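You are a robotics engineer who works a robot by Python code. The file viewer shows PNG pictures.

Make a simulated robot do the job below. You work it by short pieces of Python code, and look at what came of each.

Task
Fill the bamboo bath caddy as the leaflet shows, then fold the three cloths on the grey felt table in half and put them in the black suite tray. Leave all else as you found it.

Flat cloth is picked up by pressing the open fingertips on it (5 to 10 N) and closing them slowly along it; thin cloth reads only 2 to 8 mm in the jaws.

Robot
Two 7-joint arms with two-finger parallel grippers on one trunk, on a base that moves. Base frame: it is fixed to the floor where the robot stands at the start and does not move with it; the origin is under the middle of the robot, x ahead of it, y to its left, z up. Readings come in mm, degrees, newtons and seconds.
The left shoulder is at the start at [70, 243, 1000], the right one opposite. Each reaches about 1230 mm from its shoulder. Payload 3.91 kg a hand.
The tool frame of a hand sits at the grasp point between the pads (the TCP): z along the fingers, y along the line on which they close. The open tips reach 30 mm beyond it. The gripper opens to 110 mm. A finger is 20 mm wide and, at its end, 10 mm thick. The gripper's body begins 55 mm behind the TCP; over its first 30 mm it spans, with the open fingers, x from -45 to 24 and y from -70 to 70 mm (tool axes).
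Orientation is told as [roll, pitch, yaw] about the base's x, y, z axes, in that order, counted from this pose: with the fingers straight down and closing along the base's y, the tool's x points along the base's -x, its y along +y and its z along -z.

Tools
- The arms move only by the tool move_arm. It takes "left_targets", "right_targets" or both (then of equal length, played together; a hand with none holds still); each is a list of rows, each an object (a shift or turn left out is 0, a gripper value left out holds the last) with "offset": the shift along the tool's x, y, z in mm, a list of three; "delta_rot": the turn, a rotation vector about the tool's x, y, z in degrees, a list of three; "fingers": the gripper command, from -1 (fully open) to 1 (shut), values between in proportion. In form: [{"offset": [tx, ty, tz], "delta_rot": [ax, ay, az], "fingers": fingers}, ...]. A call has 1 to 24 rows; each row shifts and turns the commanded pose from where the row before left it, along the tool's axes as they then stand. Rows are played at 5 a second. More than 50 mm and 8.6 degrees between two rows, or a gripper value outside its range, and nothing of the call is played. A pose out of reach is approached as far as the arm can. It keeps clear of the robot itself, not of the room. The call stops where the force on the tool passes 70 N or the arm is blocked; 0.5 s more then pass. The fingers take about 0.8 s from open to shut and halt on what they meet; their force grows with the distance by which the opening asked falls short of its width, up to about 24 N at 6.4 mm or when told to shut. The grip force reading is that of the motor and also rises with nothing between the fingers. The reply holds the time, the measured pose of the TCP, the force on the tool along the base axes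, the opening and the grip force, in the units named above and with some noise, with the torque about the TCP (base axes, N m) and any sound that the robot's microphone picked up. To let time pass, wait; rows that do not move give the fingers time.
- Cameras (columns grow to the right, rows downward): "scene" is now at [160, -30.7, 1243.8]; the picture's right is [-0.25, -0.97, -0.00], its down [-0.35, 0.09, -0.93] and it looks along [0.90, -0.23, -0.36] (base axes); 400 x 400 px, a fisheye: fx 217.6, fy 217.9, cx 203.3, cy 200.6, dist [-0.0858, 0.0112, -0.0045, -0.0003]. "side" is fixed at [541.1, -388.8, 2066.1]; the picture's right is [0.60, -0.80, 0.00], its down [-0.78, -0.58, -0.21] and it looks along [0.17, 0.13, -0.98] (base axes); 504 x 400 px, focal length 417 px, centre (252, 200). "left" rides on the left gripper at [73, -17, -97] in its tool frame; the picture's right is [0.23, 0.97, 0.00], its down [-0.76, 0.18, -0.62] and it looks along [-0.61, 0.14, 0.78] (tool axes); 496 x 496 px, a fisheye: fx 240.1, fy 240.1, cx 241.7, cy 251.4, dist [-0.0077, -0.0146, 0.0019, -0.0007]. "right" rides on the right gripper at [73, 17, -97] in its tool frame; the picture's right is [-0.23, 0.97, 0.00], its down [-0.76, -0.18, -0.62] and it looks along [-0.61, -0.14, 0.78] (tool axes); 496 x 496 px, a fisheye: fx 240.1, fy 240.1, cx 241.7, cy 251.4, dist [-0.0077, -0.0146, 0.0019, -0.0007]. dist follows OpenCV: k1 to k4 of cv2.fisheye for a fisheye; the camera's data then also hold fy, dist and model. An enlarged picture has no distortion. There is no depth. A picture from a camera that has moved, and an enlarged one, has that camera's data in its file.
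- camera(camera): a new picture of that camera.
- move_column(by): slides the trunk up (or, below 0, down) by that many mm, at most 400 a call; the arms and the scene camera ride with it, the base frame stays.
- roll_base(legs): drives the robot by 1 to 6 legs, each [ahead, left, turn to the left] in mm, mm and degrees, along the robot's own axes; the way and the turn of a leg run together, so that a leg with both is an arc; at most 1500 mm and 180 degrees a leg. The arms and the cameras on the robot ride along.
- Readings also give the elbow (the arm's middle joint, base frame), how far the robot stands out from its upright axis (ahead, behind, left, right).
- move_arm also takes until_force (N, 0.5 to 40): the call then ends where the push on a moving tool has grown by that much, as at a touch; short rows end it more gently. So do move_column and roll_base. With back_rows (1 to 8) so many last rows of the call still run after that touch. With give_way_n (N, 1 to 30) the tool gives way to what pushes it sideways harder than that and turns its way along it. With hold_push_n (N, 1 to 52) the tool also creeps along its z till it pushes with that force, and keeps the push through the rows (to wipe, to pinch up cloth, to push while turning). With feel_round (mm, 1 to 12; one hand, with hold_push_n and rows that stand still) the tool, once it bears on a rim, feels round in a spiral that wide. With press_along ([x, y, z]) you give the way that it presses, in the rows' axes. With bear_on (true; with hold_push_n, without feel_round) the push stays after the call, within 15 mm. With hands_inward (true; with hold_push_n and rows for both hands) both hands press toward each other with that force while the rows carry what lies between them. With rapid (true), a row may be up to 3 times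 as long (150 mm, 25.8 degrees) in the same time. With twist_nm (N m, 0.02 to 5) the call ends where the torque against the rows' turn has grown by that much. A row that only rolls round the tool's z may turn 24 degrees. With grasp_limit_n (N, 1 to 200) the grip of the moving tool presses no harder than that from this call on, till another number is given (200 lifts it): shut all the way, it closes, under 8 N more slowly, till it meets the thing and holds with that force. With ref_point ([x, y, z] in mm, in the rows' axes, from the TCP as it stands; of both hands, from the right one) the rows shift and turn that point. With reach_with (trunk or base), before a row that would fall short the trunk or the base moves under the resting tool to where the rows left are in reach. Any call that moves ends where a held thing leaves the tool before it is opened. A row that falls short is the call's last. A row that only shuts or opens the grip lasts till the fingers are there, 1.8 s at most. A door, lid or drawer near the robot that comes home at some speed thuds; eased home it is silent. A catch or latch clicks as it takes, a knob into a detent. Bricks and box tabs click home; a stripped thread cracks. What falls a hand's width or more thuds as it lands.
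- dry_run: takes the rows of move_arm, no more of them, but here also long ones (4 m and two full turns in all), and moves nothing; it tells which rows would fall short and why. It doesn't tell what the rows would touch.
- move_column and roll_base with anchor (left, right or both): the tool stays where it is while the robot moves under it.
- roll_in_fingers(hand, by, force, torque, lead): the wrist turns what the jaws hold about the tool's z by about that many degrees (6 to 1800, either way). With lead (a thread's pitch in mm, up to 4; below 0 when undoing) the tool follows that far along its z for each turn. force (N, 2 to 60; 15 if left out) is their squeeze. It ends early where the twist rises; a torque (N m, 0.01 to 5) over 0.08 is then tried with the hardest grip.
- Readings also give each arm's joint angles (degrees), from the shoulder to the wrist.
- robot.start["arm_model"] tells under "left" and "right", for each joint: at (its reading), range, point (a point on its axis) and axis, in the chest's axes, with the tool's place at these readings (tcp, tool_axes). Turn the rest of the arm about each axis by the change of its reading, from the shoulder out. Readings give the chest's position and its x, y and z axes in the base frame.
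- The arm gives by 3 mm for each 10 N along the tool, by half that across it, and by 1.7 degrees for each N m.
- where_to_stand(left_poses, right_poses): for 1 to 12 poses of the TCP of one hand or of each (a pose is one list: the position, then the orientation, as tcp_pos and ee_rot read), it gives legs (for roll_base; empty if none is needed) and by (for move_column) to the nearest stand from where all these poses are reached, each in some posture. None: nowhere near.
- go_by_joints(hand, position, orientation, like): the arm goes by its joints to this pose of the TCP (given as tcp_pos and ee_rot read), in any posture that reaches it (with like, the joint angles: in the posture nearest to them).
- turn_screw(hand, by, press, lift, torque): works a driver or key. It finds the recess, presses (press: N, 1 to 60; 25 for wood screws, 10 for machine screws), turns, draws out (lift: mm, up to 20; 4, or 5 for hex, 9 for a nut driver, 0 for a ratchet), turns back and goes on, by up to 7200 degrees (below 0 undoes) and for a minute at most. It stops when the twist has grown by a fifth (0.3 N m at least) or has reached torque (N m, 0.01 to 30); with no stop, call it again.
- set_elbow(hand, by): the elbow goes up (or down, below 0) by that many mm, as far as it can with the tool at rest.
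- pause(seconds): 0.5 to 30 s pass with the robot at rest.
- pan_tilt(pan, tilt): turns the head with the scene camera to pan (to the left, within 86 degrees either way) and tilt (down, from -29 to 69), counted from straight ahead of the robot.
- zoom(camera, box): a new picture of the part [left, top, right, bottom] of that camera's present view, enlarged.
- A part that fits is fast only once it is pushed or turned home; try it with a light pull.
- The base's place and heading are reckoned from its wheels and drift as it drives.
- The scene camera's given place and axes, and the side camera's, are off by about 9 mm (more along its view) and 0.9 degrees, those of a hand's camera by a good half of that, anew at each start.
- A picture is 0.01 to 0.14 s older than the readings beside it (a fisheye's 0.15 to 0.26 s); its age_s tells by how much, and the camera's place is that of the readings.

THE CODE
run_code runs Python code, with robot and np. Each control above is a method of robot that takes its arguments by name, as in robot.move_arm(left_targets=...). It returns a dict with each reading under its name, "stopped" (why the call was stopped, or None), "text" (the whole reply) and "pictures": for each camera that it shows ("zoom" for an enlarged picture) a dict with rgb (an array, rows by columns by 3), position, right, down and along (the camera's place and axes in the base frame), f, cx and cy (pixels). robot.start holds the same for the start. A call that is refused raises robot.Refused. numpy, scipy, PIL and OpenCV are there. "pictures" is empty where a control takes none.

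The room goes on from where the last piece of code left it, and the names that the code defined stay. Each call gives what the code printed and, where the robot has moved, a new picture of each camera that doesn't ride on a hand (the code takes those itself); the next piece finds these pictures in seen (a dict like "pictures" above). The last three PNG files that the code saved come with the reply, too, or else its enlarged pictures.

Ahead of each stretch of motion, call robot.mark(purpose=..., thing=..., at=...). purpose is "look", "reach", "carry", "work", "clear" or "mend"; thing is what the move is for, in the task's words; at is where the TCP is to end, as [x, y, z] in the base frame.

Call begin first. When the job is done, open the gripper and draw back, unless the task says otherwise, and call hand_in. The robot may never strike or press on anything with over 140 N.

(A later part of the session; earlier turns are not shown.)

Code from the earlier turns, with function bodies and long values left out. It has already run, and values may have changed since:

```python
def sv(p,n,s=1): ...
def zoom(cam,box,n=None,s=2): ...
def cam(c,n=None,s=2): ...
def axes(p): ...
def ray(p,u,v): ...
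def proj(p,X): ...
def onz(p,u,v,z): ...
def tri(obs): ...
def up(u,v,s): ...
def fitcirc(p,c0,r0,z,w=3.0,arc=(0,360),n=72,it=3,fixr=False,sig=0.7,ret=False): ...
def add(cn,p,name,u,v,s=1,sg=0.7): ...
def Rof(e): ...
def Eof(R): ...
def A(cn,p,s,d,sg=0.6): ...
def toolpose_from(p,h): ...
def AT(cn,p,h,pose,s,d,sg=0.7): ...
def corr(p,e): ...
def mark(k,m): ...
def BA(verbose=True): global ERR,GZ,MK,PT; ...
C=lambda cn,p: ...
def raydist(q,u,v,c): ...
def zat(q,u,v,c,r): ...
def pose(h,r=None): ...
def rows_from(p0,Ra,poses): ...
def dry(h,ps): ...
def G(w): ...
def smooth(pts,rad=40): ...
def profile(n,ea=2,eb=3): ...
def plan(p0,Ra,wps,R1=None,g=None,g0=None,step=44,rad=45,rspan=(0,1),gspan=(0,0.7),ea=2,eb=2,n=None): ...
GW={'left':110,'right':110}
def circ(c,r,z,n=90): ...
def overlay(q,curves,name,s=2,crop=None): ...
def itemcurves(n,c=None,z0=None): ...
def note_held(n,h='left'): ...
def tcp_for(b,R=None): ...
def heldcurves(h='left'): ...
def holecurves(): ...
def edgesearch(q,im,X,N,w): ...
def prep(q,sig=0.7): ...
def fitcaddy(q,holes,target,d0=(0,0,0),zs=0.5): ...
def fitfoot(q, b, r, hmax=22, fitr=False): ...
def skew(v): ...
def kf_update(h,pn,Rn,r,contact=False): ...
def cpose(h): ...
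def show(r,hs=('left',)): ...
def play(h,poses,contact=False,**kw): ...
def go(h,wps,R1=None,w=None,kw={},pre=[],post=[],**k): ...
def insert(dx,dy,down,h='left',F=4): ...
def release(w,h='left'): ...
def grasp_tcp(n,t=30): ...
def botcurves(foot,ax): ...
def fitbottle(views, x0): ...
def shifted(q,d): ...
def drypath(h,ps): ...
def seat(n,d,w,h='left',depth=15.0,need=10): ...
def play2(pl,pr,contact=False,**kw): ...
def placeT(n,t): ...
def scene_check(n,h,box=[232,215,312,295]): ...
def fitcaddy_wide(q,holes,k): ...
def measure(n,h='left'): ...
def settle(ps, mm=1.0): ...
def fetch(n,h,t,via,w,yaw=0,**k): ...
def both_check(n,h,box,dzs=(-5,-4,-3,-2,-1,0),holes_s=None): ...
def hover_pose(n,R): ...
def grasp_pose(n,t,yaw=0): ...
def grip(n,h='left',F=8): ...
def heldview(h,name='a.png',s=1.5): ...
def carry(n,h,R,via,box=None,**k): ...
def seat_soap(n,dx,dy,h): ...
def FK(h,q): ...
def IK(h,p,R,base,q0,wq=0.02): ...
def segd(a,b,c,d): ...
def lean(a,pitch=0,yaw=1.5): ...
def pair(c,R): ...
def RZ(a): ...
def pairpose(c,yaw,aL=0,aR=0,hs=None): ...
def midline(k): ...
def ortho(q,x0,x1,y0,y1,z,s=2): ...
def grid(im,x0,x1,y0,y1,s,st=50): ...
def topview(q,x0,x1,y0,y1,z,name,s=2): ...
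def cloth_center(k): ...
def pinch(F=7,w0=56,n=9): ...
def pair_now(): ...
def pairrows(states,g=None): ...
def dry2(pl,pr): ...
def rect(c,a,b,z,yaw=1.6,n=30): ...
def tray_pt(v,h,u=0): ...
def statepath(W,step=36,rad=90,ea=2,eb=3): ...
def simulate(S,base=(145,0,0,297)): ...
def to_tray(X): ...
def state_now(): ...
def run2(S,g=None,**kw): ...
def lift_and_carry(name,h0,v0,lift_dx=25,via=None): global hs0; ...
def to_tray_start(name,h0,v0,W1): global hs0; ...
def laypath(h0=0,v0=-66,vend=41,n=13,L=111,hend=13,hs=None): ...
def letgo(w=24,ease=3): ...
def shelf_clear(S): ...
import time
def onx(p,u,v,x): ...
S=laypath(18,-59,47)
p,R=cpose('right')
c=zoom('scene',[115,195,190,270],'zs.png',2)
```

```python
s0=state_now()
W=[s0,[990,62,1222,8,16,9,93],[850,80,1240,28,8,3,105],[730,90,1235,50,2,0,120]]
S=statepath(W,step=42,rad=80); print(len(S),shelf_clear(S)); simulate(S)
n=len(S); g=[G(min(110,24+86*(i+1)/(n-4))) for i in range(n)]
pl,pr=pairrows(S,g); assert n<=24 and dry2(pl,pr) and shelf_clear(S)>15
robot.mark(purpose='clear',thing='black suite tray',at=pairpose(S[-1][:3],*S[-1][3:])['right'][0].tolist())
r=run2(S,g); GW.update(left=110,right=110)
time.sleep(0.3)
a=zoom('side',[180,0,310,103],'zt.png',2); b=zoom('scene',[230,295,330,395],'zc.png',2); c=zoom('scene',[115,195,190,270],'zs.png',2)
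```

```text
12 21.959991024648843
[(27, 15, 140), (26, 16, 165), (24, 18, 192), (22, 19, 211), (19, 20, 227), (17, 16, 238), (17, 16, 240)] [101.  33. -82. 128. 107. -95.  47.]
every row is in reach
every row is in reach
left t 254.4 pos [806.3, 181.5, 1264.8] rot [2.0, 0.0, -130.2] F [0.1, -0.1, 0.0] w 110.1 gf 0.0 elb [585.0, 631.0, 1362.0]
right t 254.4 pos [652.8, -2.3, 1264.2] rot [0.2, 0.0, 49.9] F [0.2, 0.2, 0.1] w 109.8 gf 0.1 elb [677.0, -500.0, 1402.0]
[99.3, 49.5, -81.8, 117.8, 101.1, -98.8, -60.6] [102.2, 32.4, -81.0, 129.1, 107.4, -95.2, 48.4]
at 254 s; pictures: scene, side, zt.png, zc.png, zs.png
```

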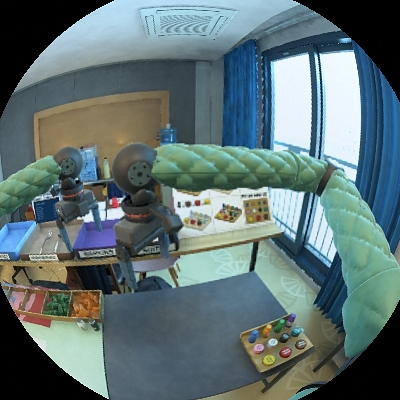

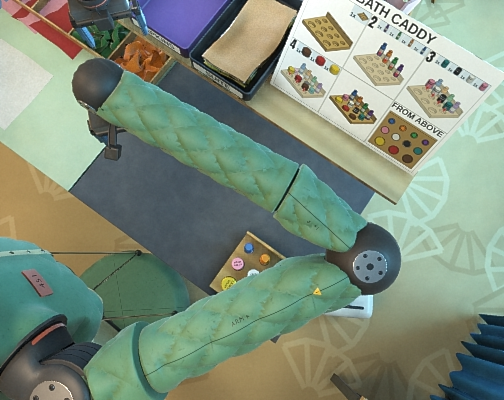

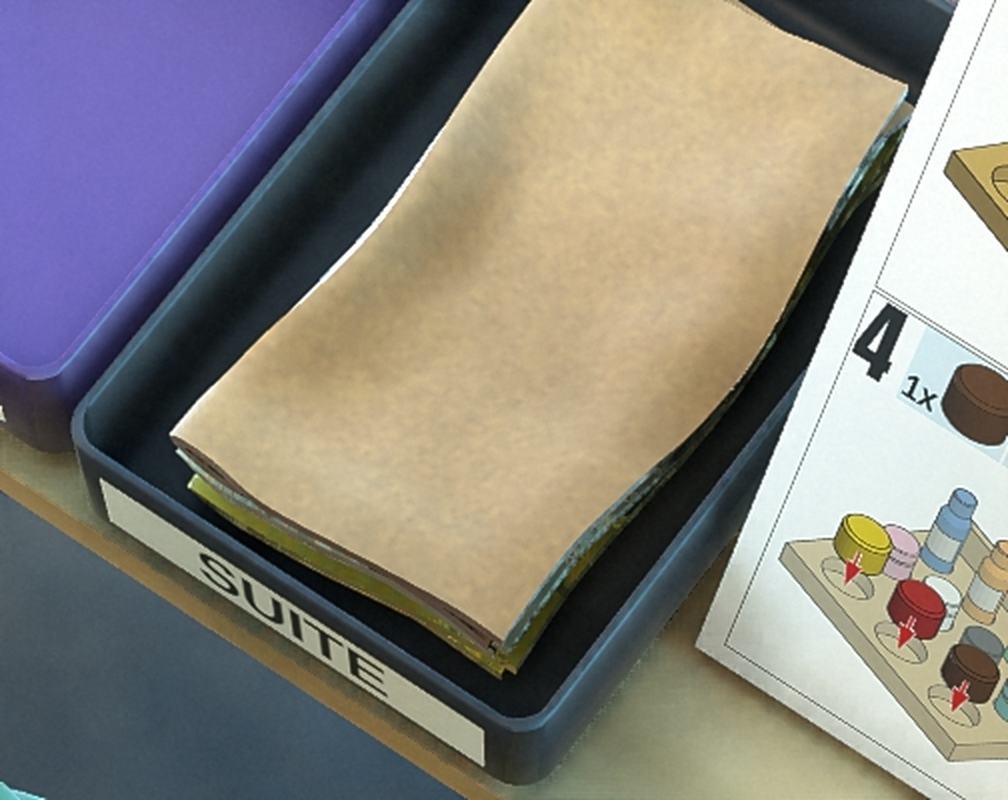

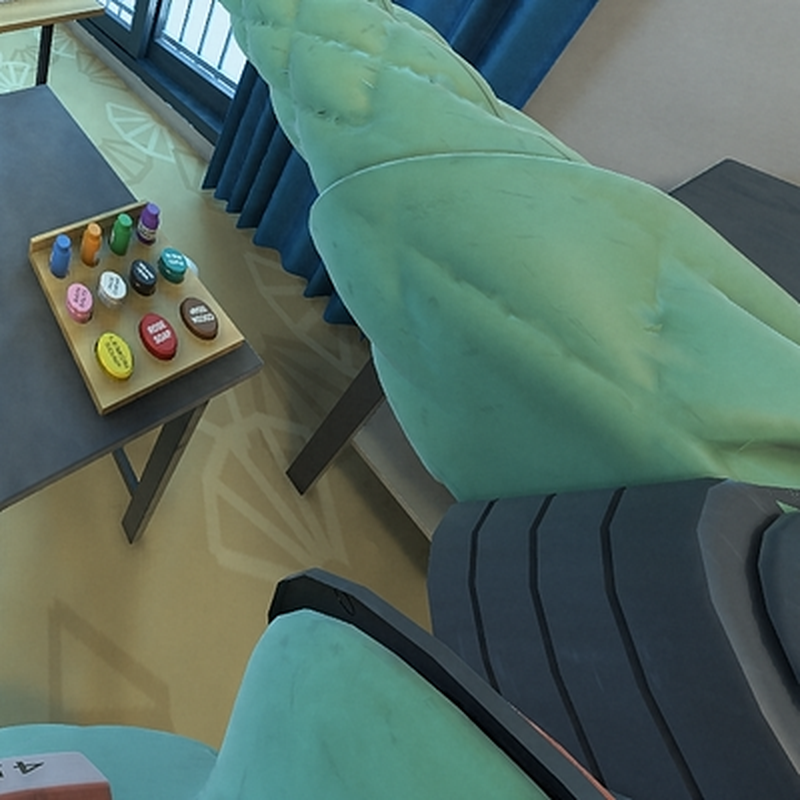

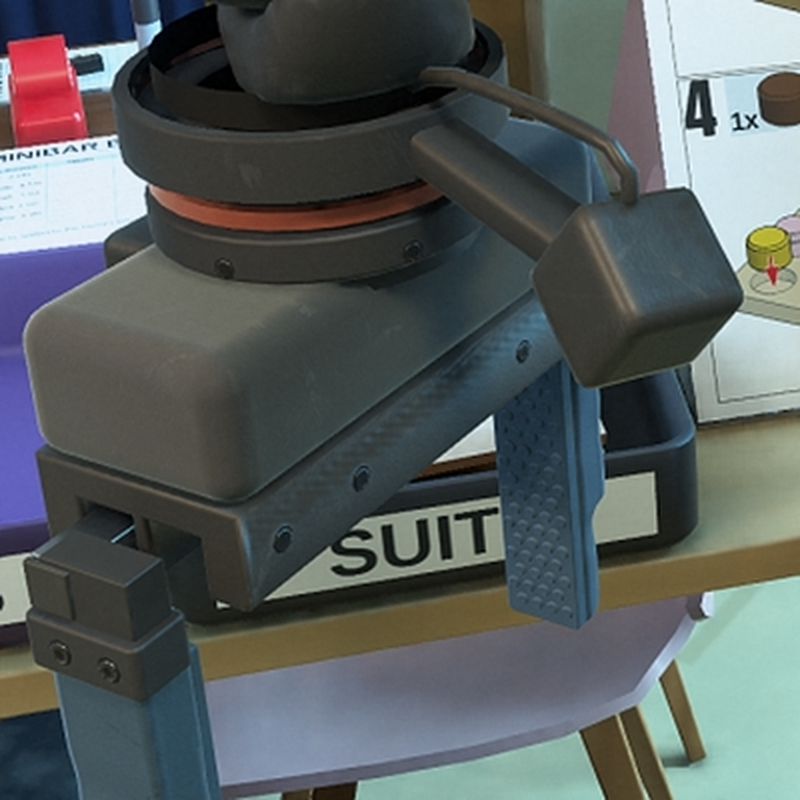

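```python
from PIL import Image
a0=robot.start['pictures']['side']['rgb'] if 'pictures' in robot.start else robot.start['side']['rgb']
a1=seen['side']['rgb']
im=Image.fromarray(np.hstack([a0,a1])); im=im.resize((im.width*3//2,im.height*3//2),Image.LANCZOS); im.save('cmp.png')
b=zoom('scene',[245,315,300,375],'zc.png',2); c=zoom('side',[270,0,500,182],'zl.png',2)
```

```text
at 254 s; pictures: cmp.png, zc.png, zl.png
```

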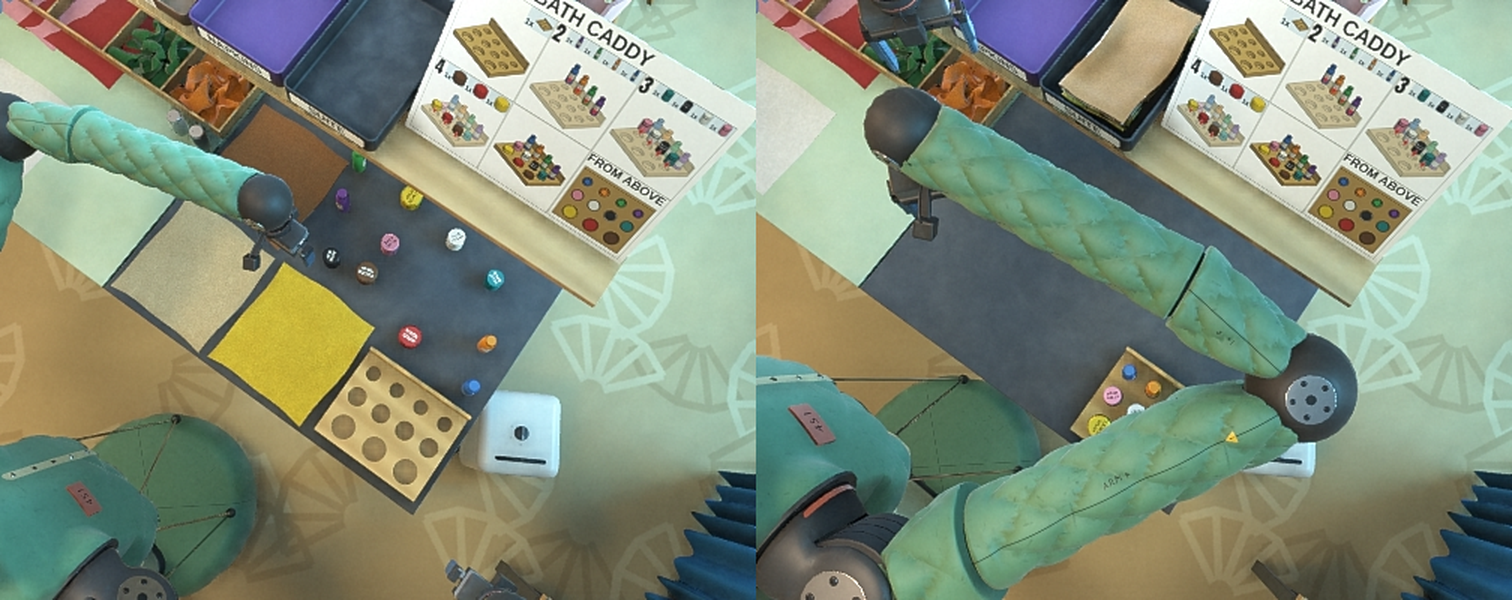

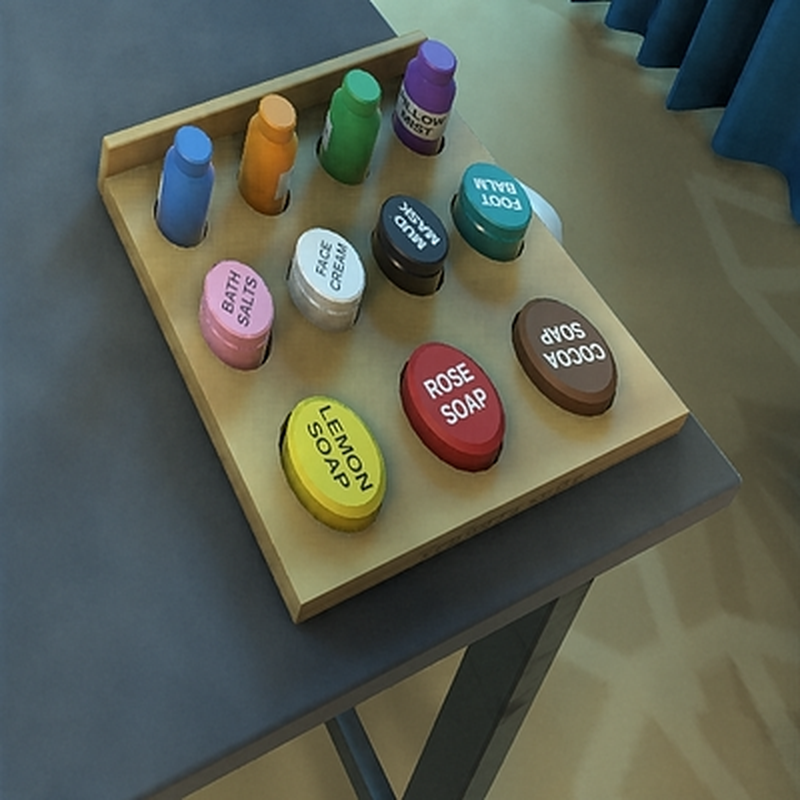

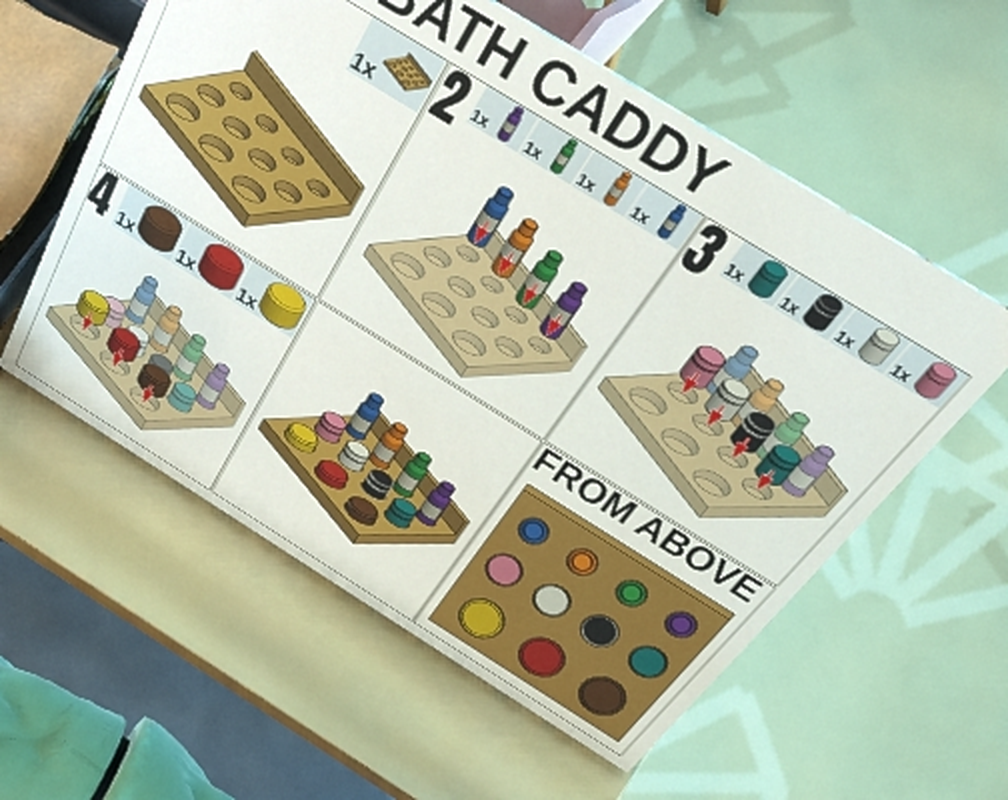

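Request:
hand_in()

```text
Handed in.
```

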